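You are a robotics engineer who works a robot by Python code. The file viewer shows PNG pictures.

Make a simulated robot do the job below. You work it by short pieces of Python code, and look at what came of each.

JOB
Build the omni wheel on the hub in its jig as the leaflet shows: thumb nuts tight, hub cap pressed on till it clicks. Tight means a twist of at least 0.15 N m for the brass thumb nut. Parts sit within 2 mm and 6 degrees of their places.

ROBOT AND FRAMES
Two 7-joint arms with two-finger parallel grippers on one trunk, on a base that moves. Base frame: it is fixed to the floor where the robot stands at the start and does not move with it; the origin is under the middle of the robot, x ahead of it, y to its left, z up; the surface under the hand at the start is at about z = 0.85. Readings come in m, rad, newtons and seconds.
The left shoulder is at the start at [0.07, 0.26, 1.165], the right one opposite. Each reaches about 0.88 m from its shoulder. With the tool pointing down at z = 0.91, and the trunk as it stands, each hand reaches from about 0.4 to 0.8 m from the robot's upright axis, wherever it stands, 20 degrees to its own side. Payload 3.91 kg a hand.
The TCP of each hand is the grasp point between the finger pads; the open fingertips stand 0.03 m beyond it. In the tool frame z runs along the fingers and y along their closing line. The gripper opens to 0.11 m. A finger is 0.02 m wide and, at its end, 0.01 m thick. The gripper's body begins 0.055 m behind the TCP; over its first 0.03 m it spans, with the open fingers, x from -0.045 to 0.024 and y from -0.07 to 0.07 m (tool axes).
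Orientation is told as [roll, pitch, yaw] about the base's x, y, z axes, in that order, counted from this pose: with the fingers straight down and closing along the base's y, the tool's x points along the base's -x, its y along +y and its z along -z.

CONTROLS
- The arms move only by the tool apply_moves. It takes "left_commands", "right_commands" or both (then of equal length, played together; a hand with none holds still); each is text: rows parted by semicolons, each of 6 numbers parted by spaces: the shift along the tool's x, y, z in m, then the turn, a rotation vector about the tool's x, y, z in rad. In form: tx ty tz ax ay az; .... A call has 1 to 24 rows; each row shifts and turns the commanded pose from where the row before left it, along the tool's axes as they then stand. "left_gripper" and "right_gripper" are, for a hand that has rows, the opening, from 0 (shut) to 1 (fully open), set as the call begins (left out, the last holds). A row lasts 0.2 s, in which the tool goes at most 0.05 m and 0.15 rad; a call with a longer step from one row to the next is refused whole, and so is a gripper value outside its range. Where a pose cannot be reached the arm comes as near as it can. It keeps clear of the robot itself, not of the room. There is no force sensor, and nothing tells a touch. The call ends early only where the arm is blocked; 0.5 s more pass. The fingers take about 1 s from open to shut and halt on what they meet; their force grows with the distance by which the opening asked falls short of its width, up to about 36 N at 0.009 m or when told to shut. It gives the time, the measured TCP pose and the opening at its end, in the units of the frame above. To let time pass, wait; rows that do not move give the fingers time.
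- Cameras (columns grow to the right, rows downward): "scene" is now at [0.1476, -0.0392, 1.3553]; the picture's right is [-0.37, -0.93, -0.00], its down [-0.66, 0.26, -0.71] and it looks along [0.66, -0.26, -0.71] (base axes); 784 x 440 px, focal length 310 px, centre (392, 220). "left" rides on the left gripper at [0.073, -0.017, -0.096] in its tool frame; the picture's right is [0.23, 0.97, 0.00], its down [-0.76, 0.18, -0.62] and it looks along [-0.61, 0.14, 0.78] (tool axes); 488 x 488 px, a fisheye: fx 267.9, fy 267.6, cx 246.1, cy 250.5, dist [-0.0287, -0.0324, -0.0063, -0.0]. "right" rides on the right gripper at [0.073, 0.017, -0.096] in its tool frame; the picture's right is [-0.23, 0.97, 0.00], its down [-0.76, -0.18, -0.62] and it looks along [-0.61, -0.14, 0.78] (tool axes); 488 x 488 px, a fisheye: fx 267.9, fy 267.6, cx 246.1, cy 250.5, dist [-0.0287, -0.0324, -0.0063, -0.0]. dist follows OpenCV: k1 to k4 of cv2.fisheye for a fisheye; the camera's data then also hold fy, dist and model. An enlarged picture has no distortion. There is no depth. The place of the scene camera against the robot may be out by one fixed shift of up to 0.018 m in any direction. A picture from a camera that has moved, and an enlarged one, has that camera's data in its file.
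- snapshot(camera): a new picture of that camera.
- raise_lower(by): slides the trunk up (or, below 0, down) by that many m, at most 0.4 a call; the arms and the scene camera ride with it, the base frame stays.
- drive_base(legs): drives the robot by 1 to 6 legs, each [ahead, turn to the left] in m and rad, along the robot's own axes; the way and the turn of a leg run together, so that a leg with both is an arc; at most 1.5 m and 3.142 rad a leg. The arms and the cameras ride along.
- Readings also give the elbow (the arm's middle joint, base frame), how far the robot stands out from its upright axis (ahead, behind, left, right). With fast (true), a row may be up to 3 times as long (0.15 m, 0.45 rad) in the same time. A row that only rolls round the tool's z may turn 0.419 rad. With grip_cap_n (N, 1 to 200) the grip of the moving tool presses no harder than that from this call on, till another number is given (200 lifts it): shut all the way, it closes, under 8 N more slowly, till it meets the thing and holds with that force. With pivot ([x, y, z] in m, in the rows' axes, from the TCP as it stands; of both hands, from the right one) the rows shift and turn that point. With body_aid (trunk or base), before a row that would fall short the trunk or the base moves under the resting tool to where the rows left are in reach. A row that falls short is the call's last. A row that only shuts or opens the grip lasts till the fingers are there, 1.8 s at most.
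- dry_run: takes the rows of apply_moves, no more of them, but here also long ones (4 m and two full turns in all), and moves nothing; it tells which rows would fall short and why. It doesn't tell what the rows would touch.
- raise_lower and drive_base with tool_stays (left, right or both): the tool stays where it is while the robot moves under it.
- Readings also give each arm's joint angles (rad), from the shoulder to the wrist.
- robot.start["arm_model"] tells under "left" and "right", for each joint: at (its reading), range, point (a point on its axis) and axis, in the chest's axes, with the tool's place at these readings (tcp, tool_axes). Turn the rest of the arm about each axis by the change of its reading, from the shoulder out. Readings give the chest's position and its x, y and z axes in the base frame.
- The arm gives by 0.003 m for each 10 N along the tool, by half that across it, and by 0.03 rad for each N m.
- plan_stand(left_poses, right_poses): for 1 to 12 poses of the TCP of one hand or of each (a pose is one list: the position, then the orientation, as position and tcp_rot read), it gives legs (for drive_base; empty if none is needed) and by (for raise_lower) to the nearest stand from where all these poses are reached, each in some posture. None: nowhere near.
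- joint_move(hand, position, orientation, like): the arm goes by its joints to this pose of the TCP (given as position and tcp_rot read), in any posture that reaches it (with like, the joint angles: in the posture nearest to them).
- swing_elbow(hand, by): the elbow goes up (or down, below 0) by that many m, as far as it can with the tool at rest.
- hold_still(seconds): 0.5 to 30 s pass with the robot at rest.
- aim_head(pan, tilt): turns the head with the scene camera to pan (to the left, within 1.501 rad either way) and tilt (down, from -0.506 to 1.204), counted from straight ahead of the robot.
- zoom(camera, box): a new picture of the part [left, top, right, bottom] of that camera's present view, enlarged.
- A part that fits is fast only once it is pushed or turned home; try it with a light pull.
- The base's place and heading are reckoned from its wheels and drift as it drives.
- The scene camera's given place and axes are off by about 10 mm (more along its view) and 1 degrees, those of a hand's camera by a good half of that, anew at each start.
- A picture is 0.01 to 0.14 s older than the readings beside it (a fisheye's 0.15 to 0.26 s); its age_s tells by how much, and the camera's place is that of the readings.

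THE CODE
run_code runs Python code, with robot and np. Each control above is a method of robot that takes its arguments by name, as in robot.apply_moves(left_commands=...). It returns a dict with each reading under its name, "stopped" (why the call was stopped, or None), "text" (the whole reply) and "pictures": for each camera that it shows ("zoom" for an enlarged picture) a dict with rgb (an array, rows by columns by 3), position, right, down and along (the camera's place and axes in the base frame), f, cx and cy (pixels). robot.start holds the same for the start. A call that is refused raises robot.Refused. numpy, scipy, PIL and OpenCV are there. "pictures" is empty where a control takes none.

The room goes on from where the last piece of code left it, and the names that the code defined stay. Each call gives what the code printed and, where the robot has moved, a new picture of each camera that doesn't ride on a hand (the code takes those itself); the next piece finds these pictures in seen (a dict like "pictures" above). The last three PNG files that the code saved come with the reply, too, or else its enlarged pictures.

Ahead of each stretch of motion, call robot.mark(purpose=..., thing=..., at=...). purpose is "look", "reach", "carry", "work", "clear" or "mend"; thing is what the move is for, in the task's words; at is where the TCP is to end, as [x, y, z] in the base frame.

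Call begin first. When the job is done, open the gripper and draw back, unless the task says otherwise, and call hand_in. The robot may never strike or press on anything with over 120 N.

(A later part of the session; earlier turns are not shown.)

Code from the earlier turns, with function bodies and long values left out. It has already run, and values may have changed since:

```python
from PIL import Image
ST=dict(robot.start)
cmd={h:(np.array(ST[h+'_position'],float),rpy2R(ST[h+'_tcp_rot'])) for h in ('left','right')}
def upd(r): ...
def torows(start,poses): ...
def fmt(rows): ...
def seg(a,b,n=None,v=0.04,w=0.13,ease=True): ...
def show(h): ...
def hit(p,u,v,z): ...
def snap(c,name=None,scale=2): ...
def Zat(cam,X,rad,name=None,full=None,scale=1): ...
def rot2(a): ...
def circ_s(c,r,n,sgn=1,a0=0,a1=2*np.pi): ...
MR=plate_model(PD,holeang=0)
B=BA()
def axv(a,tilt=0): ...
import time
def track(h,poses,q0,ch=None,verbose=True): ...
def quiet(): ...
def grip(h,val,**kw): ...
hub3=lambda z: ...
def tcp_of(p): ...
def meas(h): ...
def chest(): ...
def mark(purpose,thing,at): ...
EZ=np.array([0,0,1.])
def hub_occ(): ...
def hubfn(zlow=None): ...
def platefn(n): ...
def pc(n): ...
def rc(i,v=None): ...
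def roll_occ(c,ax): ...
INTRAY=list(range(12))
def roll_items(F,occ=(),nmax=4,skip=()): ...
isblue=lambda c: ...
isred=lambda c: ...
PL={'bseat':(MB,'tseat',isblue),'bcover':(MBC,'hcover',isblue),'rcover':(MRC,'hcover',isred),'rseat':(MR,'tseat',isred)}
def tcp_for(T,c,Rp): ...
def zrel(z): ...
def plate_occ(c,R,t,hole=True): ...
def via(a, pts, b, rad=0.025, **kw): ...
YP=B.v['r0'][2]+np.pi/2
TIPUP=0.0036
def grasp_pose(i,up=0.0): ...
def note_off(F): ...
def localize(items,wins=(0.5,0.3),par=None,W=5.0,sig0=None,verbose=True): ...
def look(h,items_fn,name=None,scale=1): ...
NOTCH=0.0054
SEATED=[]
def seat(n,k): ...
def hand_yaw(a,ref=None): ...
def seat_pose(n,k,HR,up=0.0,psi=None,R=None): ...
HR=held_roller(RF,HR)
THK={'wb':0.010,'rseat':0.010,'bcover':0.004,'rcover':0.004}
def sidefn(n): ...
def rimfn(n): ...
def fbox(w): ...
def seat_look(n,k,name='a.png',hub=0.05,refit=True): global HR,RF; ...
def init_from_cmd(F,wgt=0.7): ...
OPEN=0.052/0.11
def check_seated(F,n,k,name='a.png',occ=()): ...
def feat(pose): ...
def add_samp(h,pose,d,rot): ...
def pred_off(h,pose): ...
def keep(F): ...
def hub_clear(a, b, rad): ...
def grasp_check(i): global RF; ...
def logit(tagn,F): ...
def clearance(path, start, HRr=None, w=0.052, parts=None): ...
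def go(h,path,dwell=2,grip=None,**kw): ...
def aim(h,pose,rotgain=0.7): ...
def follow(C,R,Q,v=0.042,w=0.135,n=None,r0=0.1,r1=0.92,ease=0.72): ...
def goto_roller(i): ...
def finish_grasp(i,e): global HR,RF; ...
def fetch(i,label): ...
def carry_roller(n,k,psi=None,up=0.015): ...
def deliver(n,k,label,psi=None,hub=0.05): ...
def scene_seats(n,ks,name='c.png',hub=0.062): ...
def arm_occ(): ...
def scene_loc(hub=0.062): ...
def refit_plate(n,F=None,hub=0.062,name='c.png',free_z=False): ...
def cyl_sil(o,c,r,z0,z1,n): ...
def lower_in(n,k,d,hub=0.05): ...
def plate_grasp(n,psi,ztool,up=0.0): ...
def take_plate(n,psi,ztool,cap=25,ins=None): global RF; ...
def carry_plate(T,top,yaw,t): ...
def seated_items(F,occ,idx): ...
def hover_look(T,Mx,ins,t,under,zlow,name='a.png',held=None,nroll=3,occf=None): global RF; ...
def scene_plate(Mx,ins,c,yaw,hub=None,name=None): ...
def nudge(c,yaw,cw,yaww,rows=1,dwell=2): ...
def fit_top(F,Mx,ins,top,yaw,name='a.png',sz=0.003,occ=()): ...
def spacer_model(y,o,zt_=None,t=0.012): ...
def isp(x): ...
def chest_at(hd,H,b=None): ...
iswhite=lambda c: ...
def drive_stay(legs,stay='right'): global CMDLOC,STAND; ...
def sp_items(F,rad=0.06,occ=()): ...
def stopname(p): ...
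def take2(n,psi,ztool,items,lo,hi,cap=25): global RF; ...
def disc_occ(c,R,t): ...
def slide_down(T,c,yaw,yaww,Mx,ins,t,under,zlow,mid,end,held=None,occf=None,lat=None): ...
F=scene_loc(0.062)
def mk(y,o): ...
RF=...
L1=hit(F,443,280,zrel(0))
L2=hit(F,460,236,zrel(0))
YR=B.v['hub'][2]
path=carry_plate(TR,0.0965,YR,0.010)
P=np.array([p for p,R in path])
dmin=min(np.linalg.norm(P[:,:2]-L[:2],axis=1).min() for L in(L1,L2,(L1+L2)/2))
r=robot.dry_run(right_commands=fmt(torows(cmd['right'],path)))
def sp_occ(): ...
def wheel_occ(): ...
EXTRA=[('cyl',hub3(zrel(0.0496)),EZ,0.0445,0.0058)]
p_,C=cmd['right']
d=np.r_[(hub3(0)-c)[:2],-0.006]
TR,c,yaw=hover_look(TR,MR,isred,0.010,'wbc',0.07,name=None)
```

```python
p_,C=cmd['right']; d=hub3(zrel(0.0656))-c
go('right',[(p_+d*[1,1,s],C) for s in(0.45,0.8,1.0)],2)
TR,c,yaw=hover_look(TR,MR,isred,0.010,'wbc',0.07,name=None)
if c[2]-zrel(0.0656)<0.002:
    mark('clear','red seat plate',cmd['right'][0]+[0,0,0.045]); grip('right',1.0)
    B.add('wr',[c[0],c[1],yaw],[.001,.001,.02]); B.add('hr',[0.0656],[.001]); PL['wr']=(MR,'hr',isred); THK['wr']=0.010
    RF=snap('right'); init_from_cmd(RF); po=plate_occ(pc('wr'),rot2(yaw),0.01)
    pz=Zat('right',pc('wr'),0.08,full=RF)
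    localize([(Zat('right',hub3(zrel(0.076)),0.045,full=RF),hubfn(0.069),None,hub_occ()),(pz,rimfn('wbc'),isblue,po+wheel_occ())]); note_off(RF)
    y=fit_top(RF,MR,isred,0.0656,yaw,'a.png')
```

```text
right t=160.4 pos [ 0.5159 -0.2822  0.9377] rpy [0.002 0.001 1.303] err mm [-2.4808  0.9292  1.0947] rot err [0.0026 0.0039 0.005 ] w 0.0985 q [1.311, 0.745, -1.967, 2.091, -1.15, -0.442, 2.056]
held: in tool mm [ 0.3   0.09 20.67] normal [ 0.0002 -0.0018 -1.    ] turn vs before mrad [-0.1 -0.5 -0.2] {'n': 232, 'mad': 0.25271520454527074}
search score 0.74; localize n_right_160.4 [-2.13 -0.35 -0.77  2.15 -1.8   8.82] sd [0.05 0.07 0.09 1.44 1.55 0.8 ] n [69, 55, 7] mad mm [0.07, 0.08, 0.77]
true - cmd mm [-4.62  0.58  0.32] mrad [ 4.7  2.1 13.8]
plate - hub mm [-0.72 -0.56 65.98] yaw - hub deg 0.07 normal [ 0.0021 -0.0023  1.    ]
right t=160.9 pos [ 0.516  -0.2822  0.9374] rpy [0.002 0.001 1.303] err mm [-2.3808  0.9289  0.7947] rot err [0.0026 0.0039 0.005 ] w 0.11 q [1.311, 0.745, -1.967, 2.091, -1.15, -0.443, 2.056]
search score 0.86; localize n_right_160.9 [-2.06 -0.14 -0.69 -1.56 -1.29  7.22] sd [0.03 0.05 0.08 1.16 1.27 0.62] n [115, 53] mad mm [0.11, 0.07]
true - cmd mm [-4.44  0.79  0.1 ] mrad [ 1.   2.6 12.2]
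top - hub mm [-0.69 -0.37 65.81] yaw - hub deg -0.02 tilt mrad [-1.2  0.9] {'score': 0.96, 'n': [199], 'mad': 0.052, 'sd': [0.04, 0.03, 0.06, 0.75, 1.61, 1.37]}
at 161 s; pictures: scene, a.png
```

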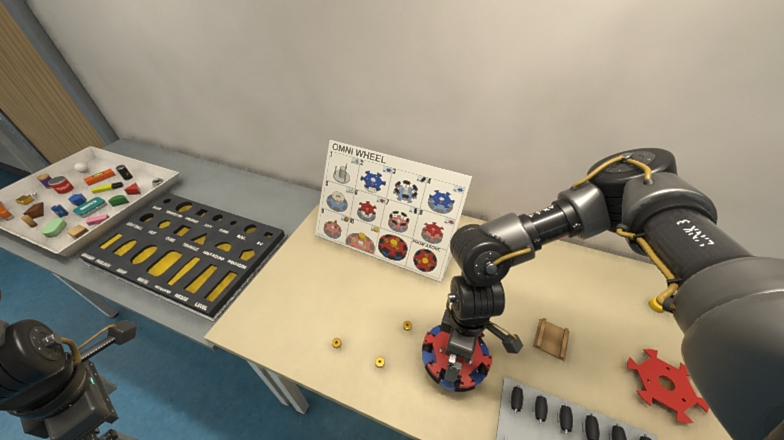

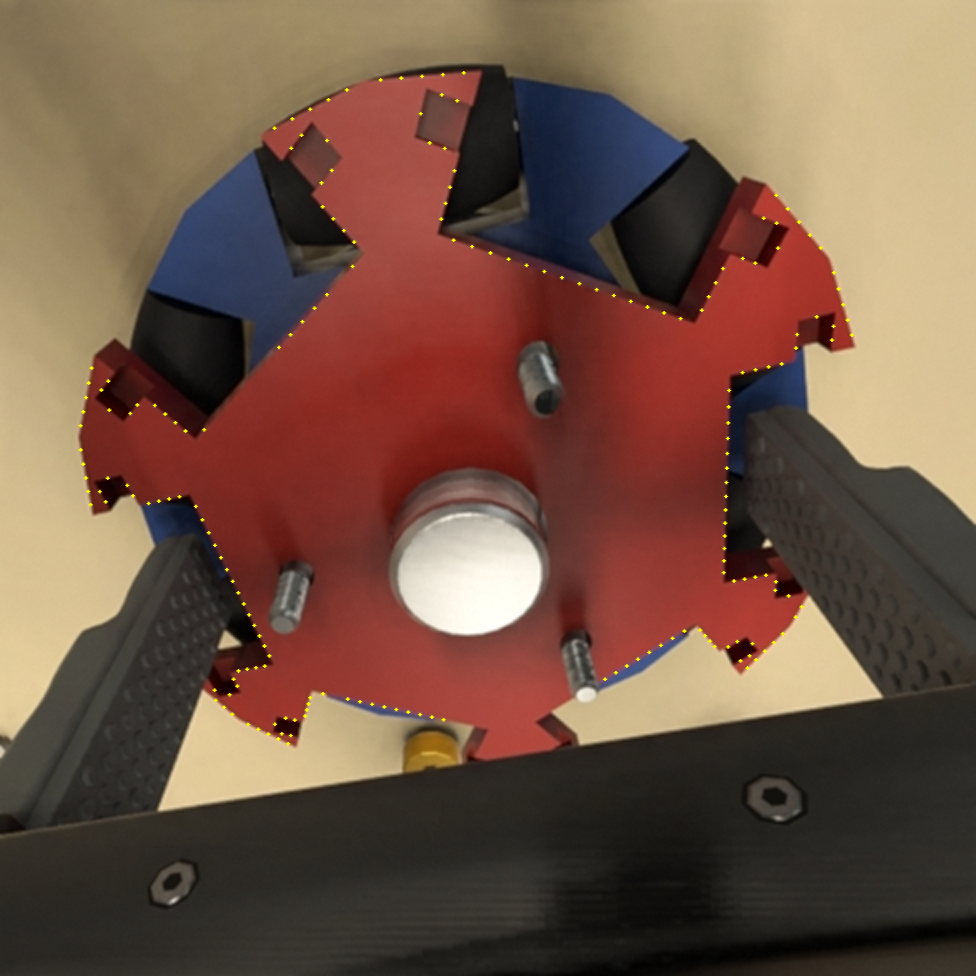

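```python
keep(RF); B.v['wr'][:]=[y[0],y[1],y[3]]; B.v['hr'][:]=0.0657
print(OPEN,TIPUP,NOTCH,YP,[np.round(rc(i),3) for i in INTRAY],[round(B.v[f'r{i}'][2],3) for i in INTRAY],HR)
def wheel_pts(parts=None):
    x=B.v['hub']; P=[]
    for j in range(3):
        q=x[:2]+0.036*np.array([np.cos(x[2]+j*2*np.pi/3),np.sin(x[2]+j*2*np.pi/3)])
        for z in np.arange(0.066,0.0821,0.004): P+=list(circ_s([*q,zrel(z)],0.003,6)[0])
    for z in np.arange(0.066,0.0781,0.004): P+=list(circ_s([*x[:2],zrel(z)],0.015,16)[0])
    P+=list(circ_s([*x[:2],zrel(0.078)],0.008,8)[0])
    for c,ax in SEATED+[(rc(j),axv(B.v[f'r{j}'][2])) for j in INTRAY if j!=parts]:
        e2=np.cross(EZ,ax)
        for s in np.linspace(-0.021,0.021,7):
            for t in np.linspace(0,np.pi,7): P.append(c+s*ax+(0.012-0.003*(s/0.021)**2)*(np.cos(t)*e2+np.sin(t)*EZ))
    P+=list(MR[0][:-62:2]@rot2(B.v['wr'][2]).T+pc('wr'))
    return np.array(P)
def clearance(path,start,HRr=None,w=0.052,parts=None,each=False):
    P=wheel_pts(parts); out=[]; prev=start
    for j,(p,R) in enumerate(path):
        best=9
        for p_,R_ in seg(prev,(p,R),n=4,ease=False):
            L=(P-p_)@R_; dd=[]
            for s in(1,-1): dd.append(np.linalg.norm(np.maximum(np.abs(L-[0,s*(w/2+0.005),-0.01])-[0.01,0.005,0.04],0),axis=1).min()); dd.append(np.linalg.norm(np.maximum(np.abs(L-[0,s*(w/2+0.008),-0.02])-[0.01,0.008,0.032],0),axis=1).min())
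            if HRr is not None:
                Lr=L-HRr[:3]; dd.append(np.hypot(np.maximum(np.hypot(Lr[:,0],Lr[:,2])-0.012,0),np.maximum(np.abs(Lr[:,1])-0.021,0)).min())
            best=min(best,min(dd))
        out.append(round(best*1000,1)); prev=(p,R)
    return out if each else (min(out),int(np.argmin(out)),len(path))
PSIK={0:164.7,1:44.7,2:104.7,3:164.7,4:44.7,5:104.7}
def psik(k): a=seat('wr',k)[1]; return hand_yaw(a,np.radians(PSIK[k]))
def carry_roller(n,k,psi=None,up=0.015,start=None,verbose=True):
    start=start or cmd['right']; hov=seat_pose(n,k,HR,up,psi); g=aim('right',hov); c=start[0]
    for z0,zc in((0.95,0.987),(0.96,0.993),(0.972,1.0)):
        u=g[0][:2]-c[:2]; L=np.linalg.norm(u); u/=L; h=B.v['hub'][:2]-c[:2]; s=np.linspace(0.02,L,60); inside=np.linalg.norm(s[:,None]*u-h,axis=1)<0.115
        s0=s[inside][0]; pts=[np.r_[c[:2],z0]]+([np.r_[c[:2]+s0*u,zc]] if L-s0>0.075 else [])+[np.r_[g[0][:2],zc]]
        path=via(start,pts,g,r0=0.12,r1=0.85); cl=clearance(path,start,HR,0.042,each=True)
        if min(cl[2:-2])>9: break
    if verbose: print('clearance',cl,'zc %.3f'%zc)
    return path
def goto_roller(i,start=None,w=0.052,up=0.0005,verbose=True):
    start=start or cmd['right']; g=aim('right',grasp_pose(i,up)); c=start[0]
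    for z1,zc in((0.945,0.978),(0.955,0.986),(0.965,0.995)):
        u=g[0][:2]-c[:2]; L=np.linalg.norm(u); u/=L; h=B.v['hub'][:2]-c[:2]; s=np.linspace(0,L-0.02,60); inside=np.linalg.norm(s[:,None]*u-h,axis=1)<0.105
        s0=s[inside][-1] if inside.any() else 0; pts=[np.r_[c[:2],zc]]+([np.r_[c[:2]+s0*u,zc]] if s0>0.07 else [])+[np.r_[g[0][:2],z1]]
        path=via(start,pts,g,rad=0.02,r0=0.22,r1=0.82); cl=clearance(path,start,None,w,i,each=True)
        if min(cl[2:-2])>8: break
    if verbose: print('clearance',cl,'zc',zc)
    return path
HR=np.array([0,0,0.0336,0,0]); a=cmd['right']; q=np.array(ST['right_joint angles']); sv=list(INTRAY); sv2=list(SEATED); ch=chest(); print(ch[0])
ORDER=list(zip([6,7,8,9,10,11],[2,1,3,0,4,5]))
for j,(i,k) in enumerate(ORDER):
    p1=goto_roller(i,a,0.11 if j==0 else 0.052); q,w,e=track('right',p1,q,ch); INTRAY.remove(i)
    p2=carry_roller('wr',k,psik(k),start=p1[-1]); q,w,e=track('right',p2,q,ch)
    a=aim('right',seat_pose('wr',k,HR,0.001,psik(k))); c_,a_=seat('wr',k); SEATED.append((c_,axv(a_+np.pi/2))); print()
INTRAY[:]=sv; SEATED[:]=sv2
```

```text
0.4727272727272727 0.0036 0.0054 1.3051275515883434 [array([ 0.384, -0.636,  0.868]), array([ 0.396, -0.591,  0.868]), array([ 0.408, -0.546,  0.868]), array([ 0.421, -0.5  ,  0.868]), array([ 0.433, -0.455,  0.868]), array([ 0.445, -0.41 ,  0.868])] [np.float64(-0.267), np.float64(-0.267), np.float64(-0.267), np.float64(-0.266), np.float64(-0.266), np.float64(-0.266)] [-0.0011  0.      0.0345  0.0055  0.0049]
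[ 0.058  -0.2129  1.3843]
clearance [np.float64(0.6), np.float64(1.7), np.float64(13.9), np.float64(22.2), np.float64(31.8), np.float64(34.1), np.float64(56.9), np.float64(62.4), np.float64(58.1), np.float64(54.5), np.float64(51.9), np.float64(50.5), np.float64(50.6), np.float64(46.7), np.float64(43.2), np.float64(41.7)] zc 0.978
track q [ 1.05  1.7  -2.42  2.11 -0.23 -0.46  0.78] min margins [1.57 0.75 0.15 0.1  0.24 1.38 0.86] err 0.0000 elbow [ 0.39 -0.76  1.38]
clearance [np.float64(23.7), np.float64(25.8), np.float64(29.5), np.float64(36.8), np.float64(39.7), np.float64(40.3), np.float64(46.1), np.float64(51.8), np.float64(57.5), np.float64(50.5), np.float64(31.3), np.float64(15.2), np.float64(15.1), np.float64(15.2), np.float64(14.1), np.float64(12.9), np.float64(8.3), np.float64(0.3)] zc 0.993
track q [ 1.3   0.59 -1.83  2.08 -1.32 -0.39  1.72] min margins [1.61 0.71 0.18 0.   0.1  1.36 1.08] err 0.0000 elbow [ 0.61 -0.42  1.29]

clearance [np.float64(0.5), np.float64(6.5), np.float64(17.2), np.float64(17.5), np.float64(17.1), np.float64(18.0), np.float64(22.6), np.float64(33.8), np.float64(57.2), np.float64(51.0), np.float64(45.4), np.float64(42.9), np.float64(41.6), np.float64(34.9), np.float64(30.4), np.float64(28.4)] zc 0.978
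track q [ 0.83  1.6  -2.14  2.18 -0.31 -0.57  0.92] min margins [1.64 0.87 0.42 0.05 0.12 1.33 1.13] err 0.0000 elbow [ 0.42 -0.74  1.36]
clearance [np.float64(23.7), np.float64(25.7), np.float64(29.0), np.float64(31.9), np.float64(31.4), np.float64(38.5), np.float64(43.5), np.float64(50.8), np.float64(31.2), np.float64(22.3), np.float64(13.1), np.float64(9.1), np.float64(11.1), np.float64(19.3), np.float64(9.2), np.float64(1.6)] zc 0.987
track q [ 1.26  0.7  -1.7   1.93 -1.34 -0.34  2.5 ] min margins [1.67 0.87 0.44 0.1  0.08 1.39 0.45] err 0.0000 elbow [ 0.61 -0.46  1.29]

clearance [np.float64(1.1), np.float64(7.0), np.float64(16.8), np.float64(17.2), np.float64(19.6), np.float64(15.6), np.float64(19.1), np.float64(36.4), np.float64(53.0), np.float64(46.6), np.float64(42.6), np.float64(40.7), np.float64(34.7), np.float64(30.2), np.float64(28.2)] zc 0.978
track q [ 0.76  1.51 -1.95  2.23 -0.48 -0.65  1.1 ] min margins [1.69 0.99 0.61 0.11 0.1  1.35 0.45] err 0.0000 elbow [ 0.45 -0.72  1.34]
clearance [np.float64(23.5), np.float64(25.1), np.float64(28.0), np.float64(31.5), np.float64(31.9), np.float64(35.1), np.float64(42.4), np.float64(49.9), np.float64(33.0), np.float64(24.2), np.float64(21.7), np.float64(24.1), np.float64(15.8), np.float64(6.4), np.float64(0.6)] zc 0.987
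track q [ 1.2   0.65 -1.79  2.28 -1.43 -0.51  0.83] min margins [1.71 0.99 0.62 0.   0.   1.31 1.67] err 0.0075 elbow [ 0.6  -0.45  1.26]

clearance [np.float64(2.2), np.float64(4.9), np.float64(9.2), np.float64(16.6), np.float64(21.0), np.float64(21.5), np.float64(17.4), np.float64(23.1), np.float64(29.7), np.float64(37.0), np.float64(51.2), np.float64(45.0), np.float64(43.0), np.float64(40.8), np.float64(34.9), np.float64(31.0), np.float64(29.4), np.float64(28.1)] zc 0.978
track q [ 0.8   1.39 -1.87  2.26 -0.68 -0.71  1.32] min margins [1.74 1.05 0.69 0.03 0.01 1.3  1.63] err 0.0000 elbow [ 0.47 -0.7   1.31]
clearance [np.float64(23.4), np.float64(24.7), np.float64(27.5), np.float64(31.6), np.float64(34.5), np.float64(38.4), np.float64(46.0), np.float64(37.2), np.float64(31.0), np.float64(25.4), np.float64(19.9), np.float64(19.3), np.float64(14.9), np.float64(6.9), np.float64(3.2)] zc 0.987
track q [ 1.23  0.87 -1.68  1.96 -1.31 -0.34  0.26] min margins [1.7  1.13 0.7  0.11 0.1  1.3  1.67] err 0.0000 elbow [ 0.59 -0.52  1.29]

clearance [np.float64(2.0), np.float64(4.3), np.float64(8.1), np.float64(15.2), np.float64(20.2), np.float64(18.4), np.float64(19.1), np.float64(29.6), np.float64(33.4), np.float64(32.5), np.float64(37.5), np.float64(49.9), np.float64(45.3), np.float64(40.1), np.float64(33.9), np.float64(30.5), np.float64(29.1), np.float64(27.9)] zc 0.978
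track q [ 0.83  1.25 -1.79  2.26 -0.9  -0.73  1.55] min margins [1.72 1.27 0.78 0.13 0.12 1.28 1.39] err 0.0000 elbow [ 0.5  -0.67  1.28]
clearance [np.float64(23.3), np.float64(25.7), np.float64(30.0), np.float64(34.6), np.float64(20.7), np.float64(11.4), np.float64(1.2)] zc 0.987
track q [ 1.16  0.87 -1.75  2.33 -1.39 -0.53  2.73] min margins [1.78 1.27 0.78 0.08 0.05 1.29 0.23] err 0.0000 elbow [ 0.59 -0.53  1.27]

clearance [np.float64(1.5), np.float64(7.7), np.float64(15.2), np.float64(24.6), np.float64(48.9), np.float64(56.0), np.float64(56.0)] zc 0.978
track q [ 0.89  1.11 -1.75  2.25 -1.07 -0.71  1.75] min margins [1.8  1.27 0.81 0.12 0.07 1.29 0.29] err 0.0000 elbow [ 0.53 -0.62  1.26]
clearance [np.float64(53.9), np.float64(49.0), np.float64(21.6), np.float64(15.7), np.float64(11.6), np.float64(0.3)] zc 0.987
track q [ 1.17  0.98 -1.67  2.16 -1.32 -0.43  1.38] min margins [1.78 1.39 0.81 0.16 0.11 1.3  1.24] err 0.0000 elbow [ 0.57 -0.57  1.29]
at 161 s; pictures: none, as the robot has not moved
```

```python
mark('clear','red seat plate',cmd['right'][0]+[0,0,0.04])
e0={h:meas(h)[0]-cmd[h][0] for h in cmd}; z0=ST['chest position'][2]
r=robot.raise_lower(by=0.04); upd(r); print(r['text'])
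for h in cmd: cmd[h]=(cmd[h][0]+[0,0,0.04],cmd[h][1]); show(h); print(e0[h]*1000)
def red_items(F,occ=()):
    p=Zat(F['cam'],pc('wr'),0.08,full=F); oc=wheel_occ()+list(occ)
    return [(p,platefn('wr'),isred,oc),(p,sidefn('wr'),None,oc),(Zat(F['cam'],hub3(zrel(0.076)),0.045,full=F),hubfn(0.069),None,hub_occ()+list(occ))]
RF,ob=look('right',lambda F:red_items(F)+roll_items(F,(),2),'a.png'); keep(RF)
```

```text
clock: 162.1
left_position: [0.2957, 0.2578, 1.0815]
left_tcp_rot: [-0.007, -0.012, 2.545]
left_grip_width: 0.1102
left_joint angles: [1.639, 0.763, -1.988, 2.054, -1.232, -0.127, -1.405]
left_elbow: [0.134, 0.3967, 1.4334]
right_position: [0.5145, -0.2833, 0.9757]
right_tcp_rot: [0.002, 0.001, 1.303]
right_grip_width: 0.11
right_joint angles: [1.314, 0.742, -1.977, 2.087, -1.141, -0.442, 2.054]
right_elbow: [0.6036, -0.4803, 1.3381]
trunk travel left (down, up): [-0.934, 0.006]
robot x, y, heading: [0.0545, -0.2151, 0.5]
stands out: [0.515, 0.284, 0.577, 0.571]
chest position: [0.0557, -0.2157, 1.4247]
chest axes: [[0.8771, 0.4804, -0.0007], [-0.4804, 0.8771, 0.0], [0.0006, 0.0004, 1.0]]
head pan, tilt: [-0.38, 0.784]
left t=162.1 pos [0.3006 0.2602 1.0815] rpy [-0.007 -0.012  2.545] err mm [-1.8014  1.2427  1.4677] rot err [ 0.0086 -0.0033 -0.0035] w 0.1102 q [1.639, 0.763, -1.988, 2.054, -1.232, -0.127, -1.405]
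[-0.0952  3.3376  2.0677]
right t=162.1 pos [ 0.5178 -0.2816  0.9757] rpy [0.002 0.001 1.303] err mm [-0.579   1.5236 -0.9053] rot err [0.0026 0.0039 0.005 ] w 0.11 q [1.314, 0.742, -1.977, 2.087, -1.141, -0.442, 2.054]
[-2.3808  0.9289  0.7947]
search score 0.85; localize n_right_162.1 [-3.97 -1.08  0.73 -1.69 -0.86  6.97] sd [0.09 0.09 0.09 1.5  1.46 0.7 ] n [281, 58, 123] mad mm [0.12, 0.14, 0.1]
true - cmd mm [-4.56  0.45 -0.17] mrad [ 0.9  3.1 12. ]
at 162 s; pictures: scene, a.png
```

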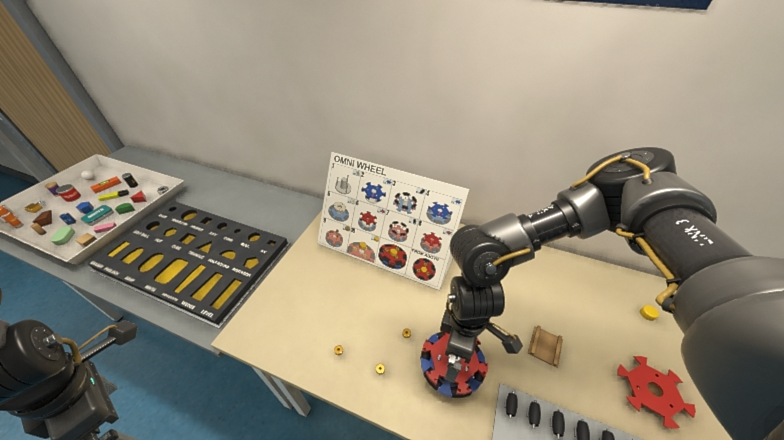

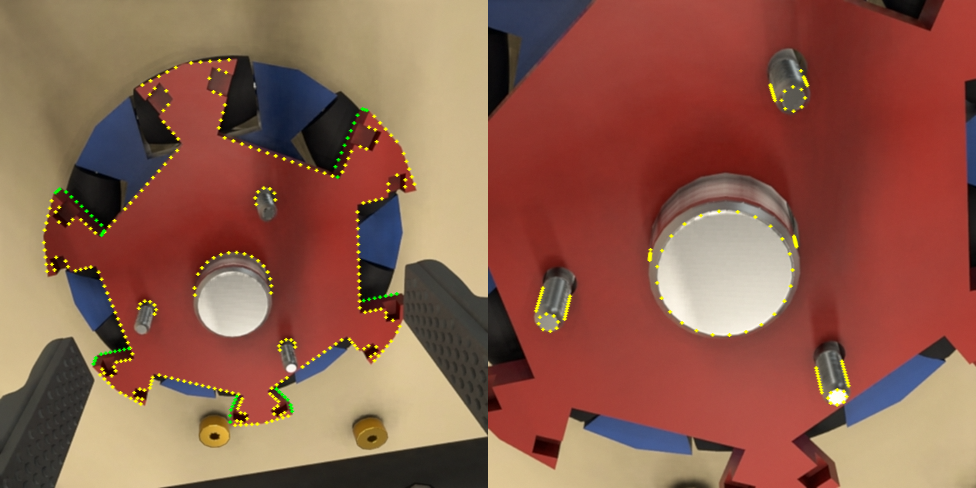

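```python
def ok_dry(path):
    r=robot.dry_run(right_commands=fmt(torows(cmd['right'],path[-24:] if len(path)<=24 else path[::2]+[path[-1]]))); good='every row is in reach' in r['text']
    if not good: print(r['text'])
    return good
i=11
g=aim('right',grasp_pose(i,0.014)); c=cmd['right'][0]
path=via(cmd['right'],[np.r_[c[:2]+0.55*(g[0][:2]-c[:2]),0.979],np.r_[g[0][:2],0.95]],g,rad=0.03)
print(clearance(path,cmd['right'],None,0.11,i,each=True),clearance(path,cmd['right'],None,0.08,i),clearance(path,cmd['right'],None,0.052,i))
if ok_dry(path):
    mark('reach','roller',grasp_pose(i)[0]); go('right',path,2,grip=OPEN); e=grasp_check(i)
    Image.fromarray(RF['rgb']).resize((976,976)).save('a.png')
```

```text
[np.float64(23.1), np.float64(23.5), np.float64(30.1), np.float64(37.5), np.float64(49.6), np.float64(44.5)] (np.float64(15.0), 0, 6) (np.float64(14.5), 0, 6)
right t=164.1 pos [ 0.4484 -0.4124  0.9142] rpy [ 0.    -0.007  1.304] err mm [-1.0683 -1.9615 -1.8722] rot err [ 0.0081 -0.0005  0.0039] w 0.0523 q [1.033, 1.065, -2.058, 2.173, -0.808, -0.717, 1.646]
search score 0.73; localize n_right_164.1 [-2.76 -0.64  0.64 -1.47  0.04  6.27] sd [0.1  0.07 0.06 1.39 2.14 0.55] n [50, 49, 45] mad mm [0.05, 0.04, 0.03]
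true - cmd mm [-3.83 -2.6  -1.24] mrad [ 6.6 -0.4 10.2]
roller in tool [-3.0421  1.102  47.3196]
at 164 s; pictures: scene, a.png
```

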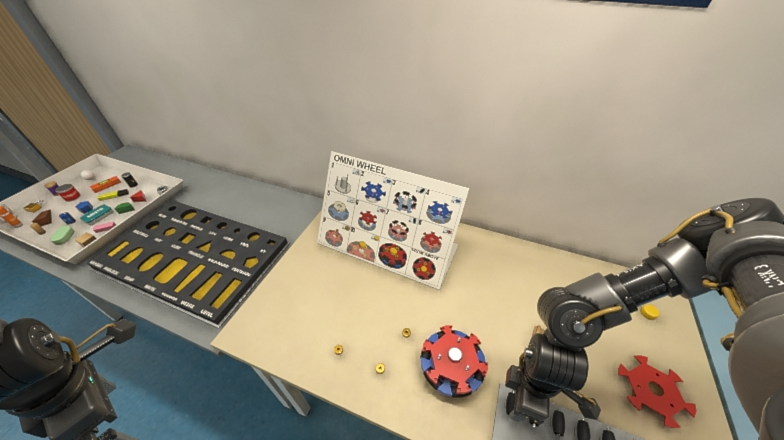

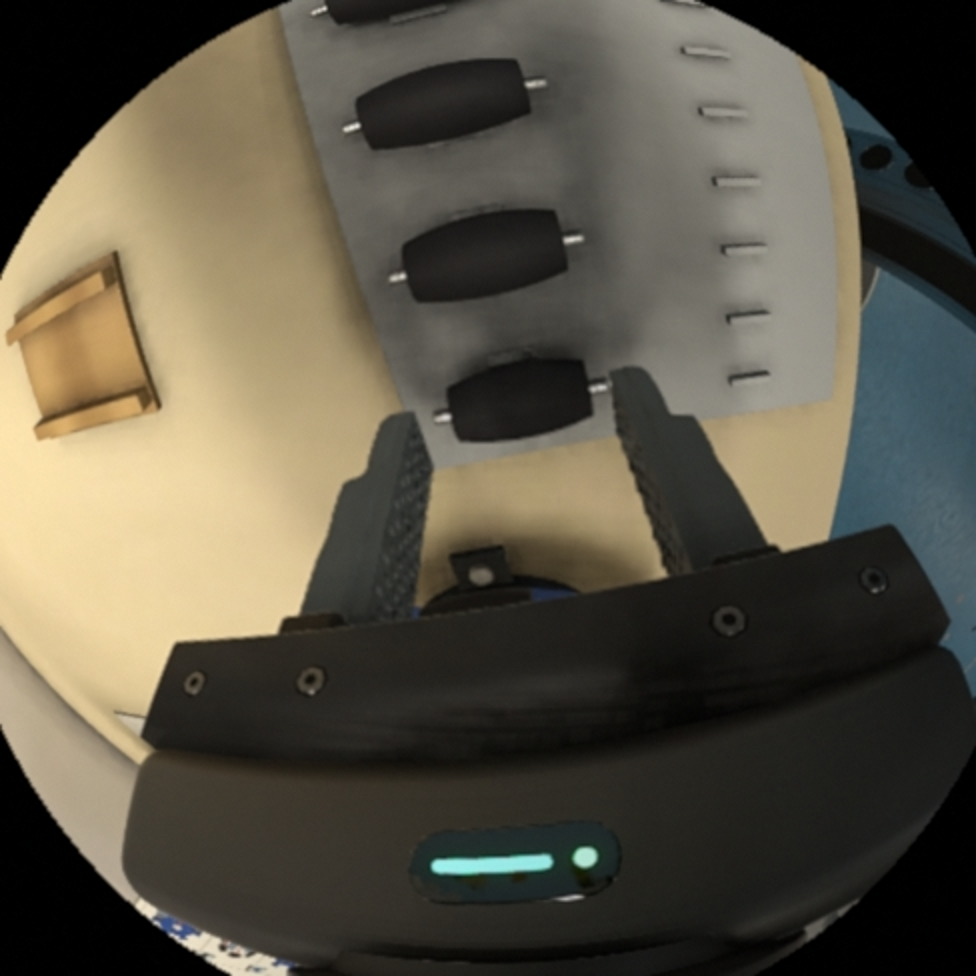

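```python
SF=snap('scene'); ao=arm_occ(); po=plate_occ(pc('wr'),rot2(B.v['wr'][2]),0.01)
pw=Zat('scene',pc('wr'),0.085,full=SF)
localize([(Zat('scene',pc('rcover'),0.085,full=SF),platefn('rcover'),isred,ao),(Zat('scene',hub3(zrel(0.076)),0.045,full=SF),hubfn(0.069),None,hub_occ()),(pw,rimfn('wbc'),isblue,po+wheel_occ())])
_=refit_plate('wr',SF,name='c.png',free_z=False)
tp,tR=tcp_of(RF); d=grasp_pose(i,0.0003)[0]-tp; c,C=cmd['right']
go('right',[(c+d*[1,1,0.55],C),(c+d,C)],2); e=grasp_check(i); ok=finish_grasp(i,e); print(ok)
```

```text
search score 0.89; localize n_scene_164.1 [-0.41 -4.83 -0.13 -1.05  0.06  0.31] sd [0.74 0.44 0.55 0.61 1.01 0.3 ] n [241, 121, 121] mad mm [0.05, 0.11, 0.25]
wr moved [-0.01  0.12 -6.08  0.  ] from hub [-0.7  -0.24] {'score': 0.99, 'n': [252], 'mad': 0.063, 'sd': [0.03, 0.04, 0.79, 0.01]}
right t=164.9 pos [ 0.448  -0.4088  0.9013] rpy [-0.001 -0.007  1.307] err mm [-1.2703 -1.8346 -1.3699] rot err [ 0.0078 -0.0014  0.0069] w 0.0523 q [1.004, 1.038, -2.053, 2.129, -0.777, -0.716, 1.621]
search score 0.84; localize n_right_164.9 [-1.11  0.01  0.52 -1.64 -0.27  0.34] sd [0.08 0.06 0.06 1.48 2.29 0.69] n [50, 50, 46] mad mm [0.06, 0.03, 0.04]
true - cmd mm [-2.38 -1.82 -0.85] mrad [ 6.2 -1.7  7.3]
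roller in tool [ 1.3209  1.2517 34.2728]
right t=166.2 pos [ 0.4481 -0.4088  0.9012] rpy [-0.001 -0.007  1.307] err mm [-1.1703 -1.8349 -1.4699] rot err [ 0.0078 -0.0014  0.0069] w 0.041 q [1.004, 1.038, -2.053, 2.129, -0.777, -0.714, 1.621]
held roller mm/mrad [ 1.27  0.01 33.8  -2.06 -0.78] {'score': 0.83, 'n': [28], 'mad': 0.039, 'sd': [0.1, 0.07, 0.17, 2.45, 3.55]}
True
at 167 s; pictures: scene, c.png
```

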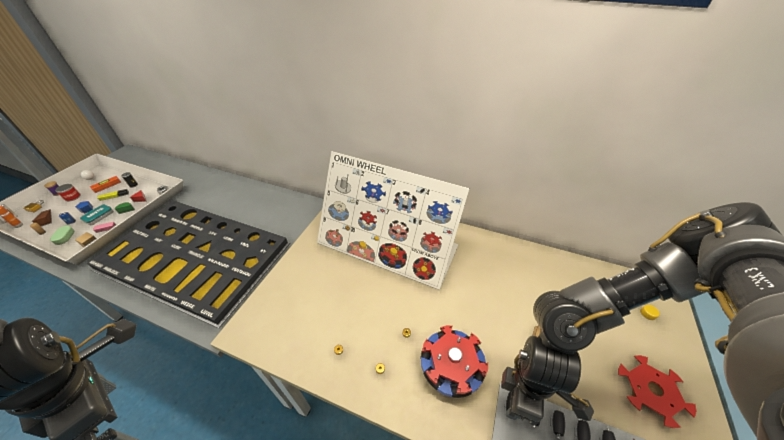

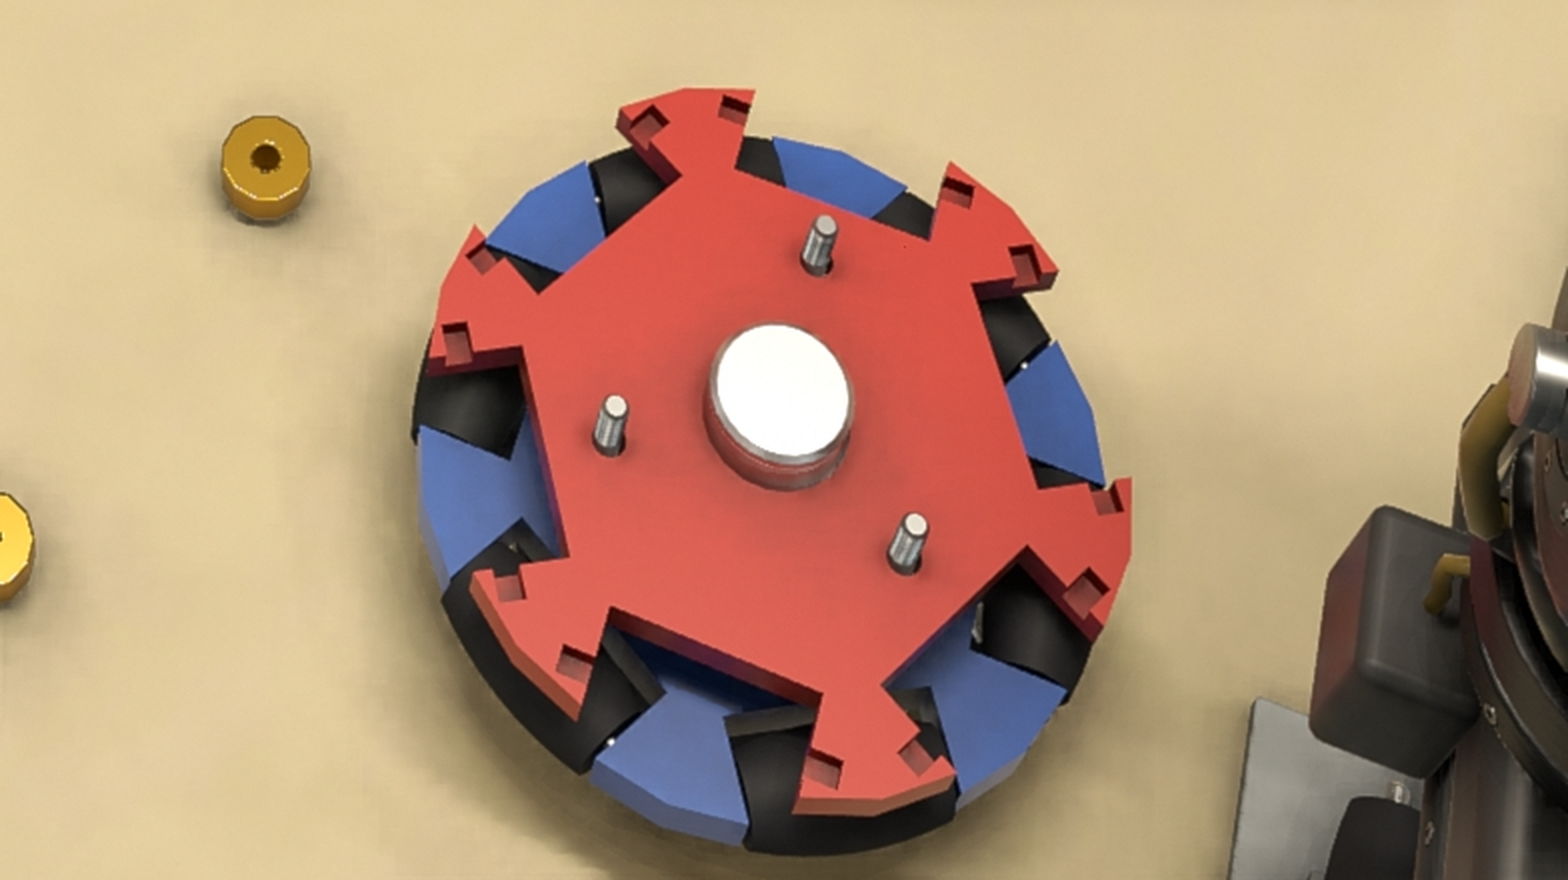

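```python
def deliver(n,k,label='roller',hub=0.069):
    psi=psik(k); path=carry_roller(n,k,psi)
    if not ok_dry(path+[(path[-1][0]-[0,0,0.015],path[-1][1])]): return None
    mark('carry',label,seat_pose(n,k,HR,0,psi)[0]); go('right',path,2); d=seat_look(n,k,'b.png',hub); logit('hover',RF)
    return lower_in(n,k,d,hub)
ok=deliver('wr',2); print(ok)
```

```text
clearance [np.float64(25.5), np.float64(27.8), np.float64(36.3), np.float64(37.6), np.float64(25.8), np.float64(15.0), np.float64(15.0), np.float64(12.1), np.float64(9.2), np.float64(0.2)] zc 0.993
right t=171.4 pos [ 0.5003 -0.2198  0.9614] rpy [-0.002  0.     1.826] err mm [-2.3927  1.6433 -0.3419] rot err [0.0019 0.0004 0.0105] w 0.041 q [1.3, 0.55, -1.983, 1.998, -1.147, -0.438, 1.651]
held roller mm/mrad [ 1.15  0.11 33.85 -1.22 -0.16] {'score': 0.94, 'n': [30], 'mad': 0.024, 'sd': [0.09, 0.06, 0.17, 2.35, 3.53]}
search score 0.93; localize n_right_171.4 [-3.15 -0.69  0.54  0.67 -0.05  1.12] sd [0.12 0.12 0.13 1.77 1.96 0.8 ] n [26, 10, 30, 3, 233, 92] mad mm [0.02, 0.02, 0.02, 0.03, 0.17, 0.23]
true - cmd mm [-5.55  0.96  0.2 ] mrad [ 2.6  0.4 11.6]
roller - seat: radial -0.04 axial 0.68 up 15.00 mm; yaw 3.4 tilt -2.2 mrad
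right t=172.7 pos [ 0.4999 -0.2199  0.9501] rpy [-0.002  0.     1.825] err mm [-3.442   1.3403  2.1628] rot err [0.0019 0.0004 0.0095] w 0.041 q [1.274, 0.55, -1.984, 1.965, -1.124, -0.449, 1.614]
held roller mm/mrad [ 1.34  0.11 33.56 -2.03 -0.1 ] {'score': 0.71, 'n': [25], 'mad': 0.03, 'sd': [0.11, 0.06, 0.19, 2.53, 3.53]}
lag mm 2.0 slip 0.3
right t=173.3 pos [ 0.4999 -0.221   0.9489] rpy [-0.002 -0.001  1.825] err mm [-3.4452  0.2403  0.9628] rot err [0.0029 0.0007 0.0095] w 0.0521 q [1.272, 0.548, -1.986, 1.962, -1.122, -0.45, 1.614]
True
at 173 s; pictures: scene, b.png, a.png
```

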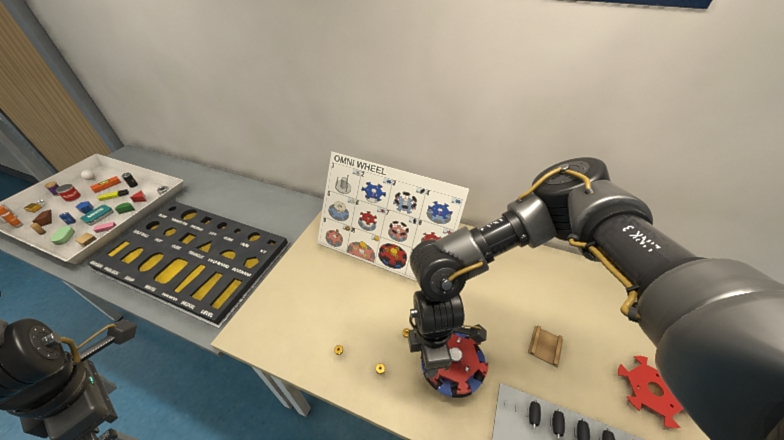

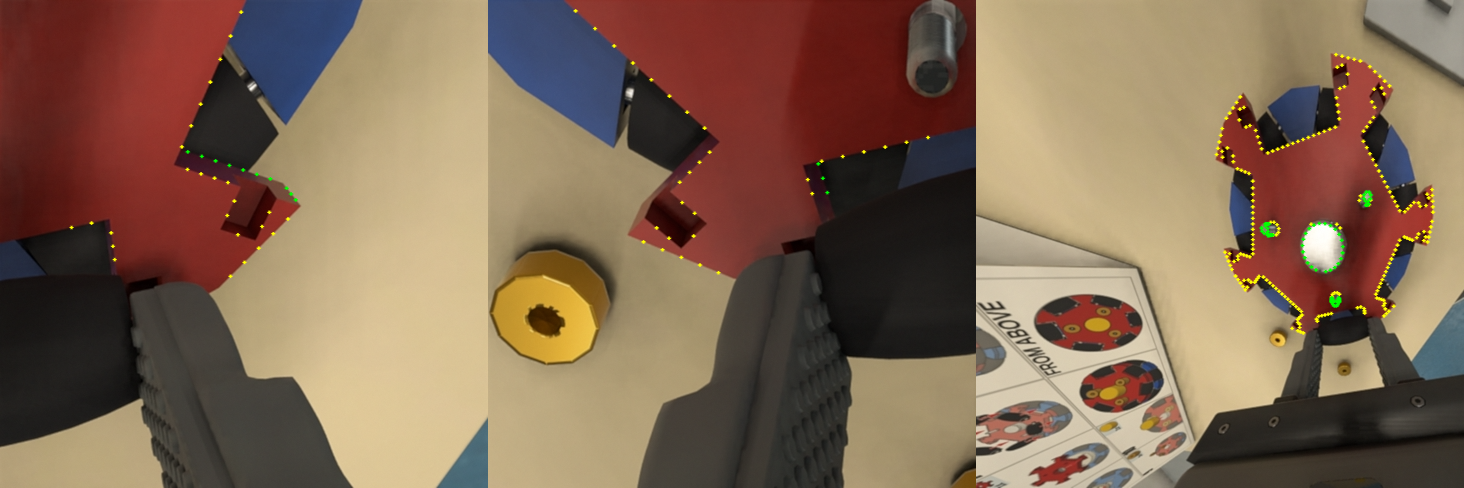

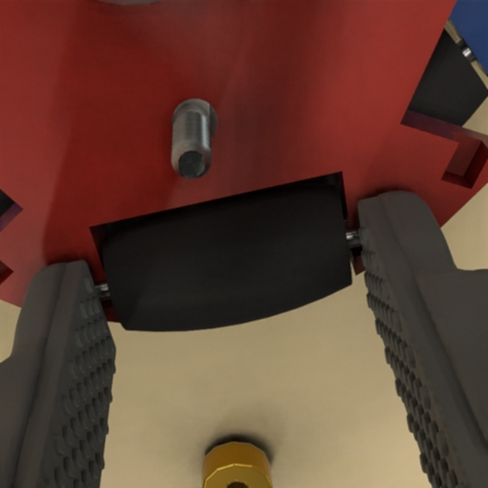

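```python
def scene_red(ks=(),name='c.png'):
    SF=snap('scene'); ao=arm_occ(); po=plate_occ(pc('wr'),rot2(B.v['wr'][2]),0.01)
    pw=Zat('scene',pc('wr'),0.085,full=SF)
    localize([(Zat('scene',pc('rcover'),0.085,full=SF),platefn('rcover'),isred,ao),(Zat('scene',hub3(zrel(0.076)),0.045,full=SF),hubfn(0.069),None,hub_occ()+ao),(pw,rimfn('wbc'),isblue,po+wheel_occ()+ao)],verbose=False)
    refit_plate('wr',SF,name=name)
    for k in ks: check_seated(SF,'wr',k,None,ao)
    return SF
def fetch(i,label='roller',ks=()):
    path=goto_roller(i)
    if not ok_dry(path): return None
    mark('reach',label,grasp_pose(i)[0]); go('right',path,3); scene_red(ks); e=grasp_check(i); logit('pick',RF)
    return finish_grasp(i,e)
ok=fetch(10,ks=(2,))
if ok: ok=deliver('wr',1)
print(ok)
```

```text
clearance [np.float64(0.0), np.float64(8.0), np.float64(20.6), np.float64(17.3), np.float64(18.0), np.float64(22.4), np.float64(31.9), np.float64(61.1), np.float64(40.5), np.float64(33.4), np.float64(31.3)] zc 0.978
right t=176.2 pos [ 0.4352 -0.4529  0.9018] rpy [-0.001  0.002  1.307] err mm [-0.7559 -0.1457 -1.0622] rot err [ 0.0025 -0.0013  0.0054] w 0.0521 q [0.929, 1.166, -2.049, 2.149, -0.661, -0.728, 1.449]
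wr moved [ 0.17 -0.15  0.98  0.  ] from hub [-0.53 -0.39] {'score': 0.98, 'n': [250], 'mad': 0.079, 'sd': [0.04, 0.04, 0.83, 0.01]}
seated? radial, axial, up mm, yaw, tilt mrad [ 0.33 -0.14 -0.32  2.68 -4.42] {'score': 0.59, 'n': [33], 'mad': 0.094, 'sd': [0.15, 0.35, 0.89, 3.26, 14.46]}
search score 0.84; localize n_right_176.2 [-2.5  -0.77 -0.95 -0.96 -0.48  1.73] sd [0.07 0.06 0.06 1.46 2.24 0.69] n [50, 50, 44] mad mm [0.04, 0.04, 0.04]
true - cmd mm [-3.26 -0.91 -2.01] mrad [ 1.5 -1.8  7.1]
roller in tool [ 1.0165 -0.6229 33.3241]
right t=177.8 pos [ 0.4354 -0.4525  0.9015] rpy [-0.001  0.001  1.305] err mm [-0.5547  0.2537 -1.3622] rot err [ 0.0035 -0.0016  0.0034] w 0.0412 q [0.951, 1.159, -2.082, 2.147, -0.644, -0.726, 1.45]
held roller mm/mrad [ 1.52  0.07 33.52 -0.21 -0.57] {'score': 0.75, 'n': [33], 'mad': 0.048, 'sd': [0.1, 0.06, 0.17, 2.37, 3.51]}
clearance [np.float64(24.4), np.float64(26.5), np.float64(33.2), np.float64(53.0), np.float64(47.2), np.float64(25.8), np.float64(10.7), np.float64(9.5), np.float64(9.2), np.float64(20.1), np.float64(8.9), np.float64(1.3)] zc 0.987
right t=180.8 pos [ 0.5594 -0.2381  0.9603] rpy [0.    0.001 0.781] err mm [-5.2399  0.5252 -1.7369] rot err [-0.0005  0.0029  0.0128] w 0.0412 q [1.3, 0.653, -1.92, 1.855, -1.127, -0.346, 2.454]
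held roller mm/mrad [ 1.52  0.06 33.68 -1.46 -1.14] {'score': 0.92, 'n': [30], 'mad': 0.027, 'sd': [0.09, 0.06, 0.16, 2.33, 3.54]}
search score 0.86; localize n_right_180.8 [-0.58 -0.66  0.16  0.35  0.57 -0.79] sd [0.12 0.12 0.14 1.99 1.8  0.79] n [29, 1, 31, 12, 234, 102] mad mm [0.03, 0.01, 0.01, 0.03, 0.17, 0.25]
true - cmd mm [-5.82 -0.13 -1.58] mrad [-0.1  3.5 12. ]
roller - seat: radial -1.69 axial -0.11 up 13.70 mm; yaw 2.7 tilt 0.6 mrad
right t=182.0 pos [ 0.562  -0.2368  0.9489] rpy [0.    0.002 0.781] err mm [-3.7625  0.5551 -0.6359] rot err [-0.0012  0.0036  0.0128] w 0.0412 q [1.278, 0.644, -1.92, 1.819, -1.108, -0.351, 2.424]
held roller mm/mrad [ 1.43  0.08 33.81 -0.31 -0.6 ] {'score': 0.77, 'n': [29], 'mad': 0.032, 'sd': [0.09, 0.06, 0.16, 2.58, 3.51]}
lag mm 0.9 slip 0.2
right t=182.8 pos [ 0.5619 -0.2368  0.9489] rpy [ 0.006 -0.006  0.781] err mm [-3.8625  0.5554 -0.6359] rot err [0.0087 0.0021 0.0128] w 0.0525 q [1.276, 0.651, -1.918, 1.822, -1.1, -0.353, 2.417]
True
at 183 s; pictures: scene, c.png, b.png, a.png
```

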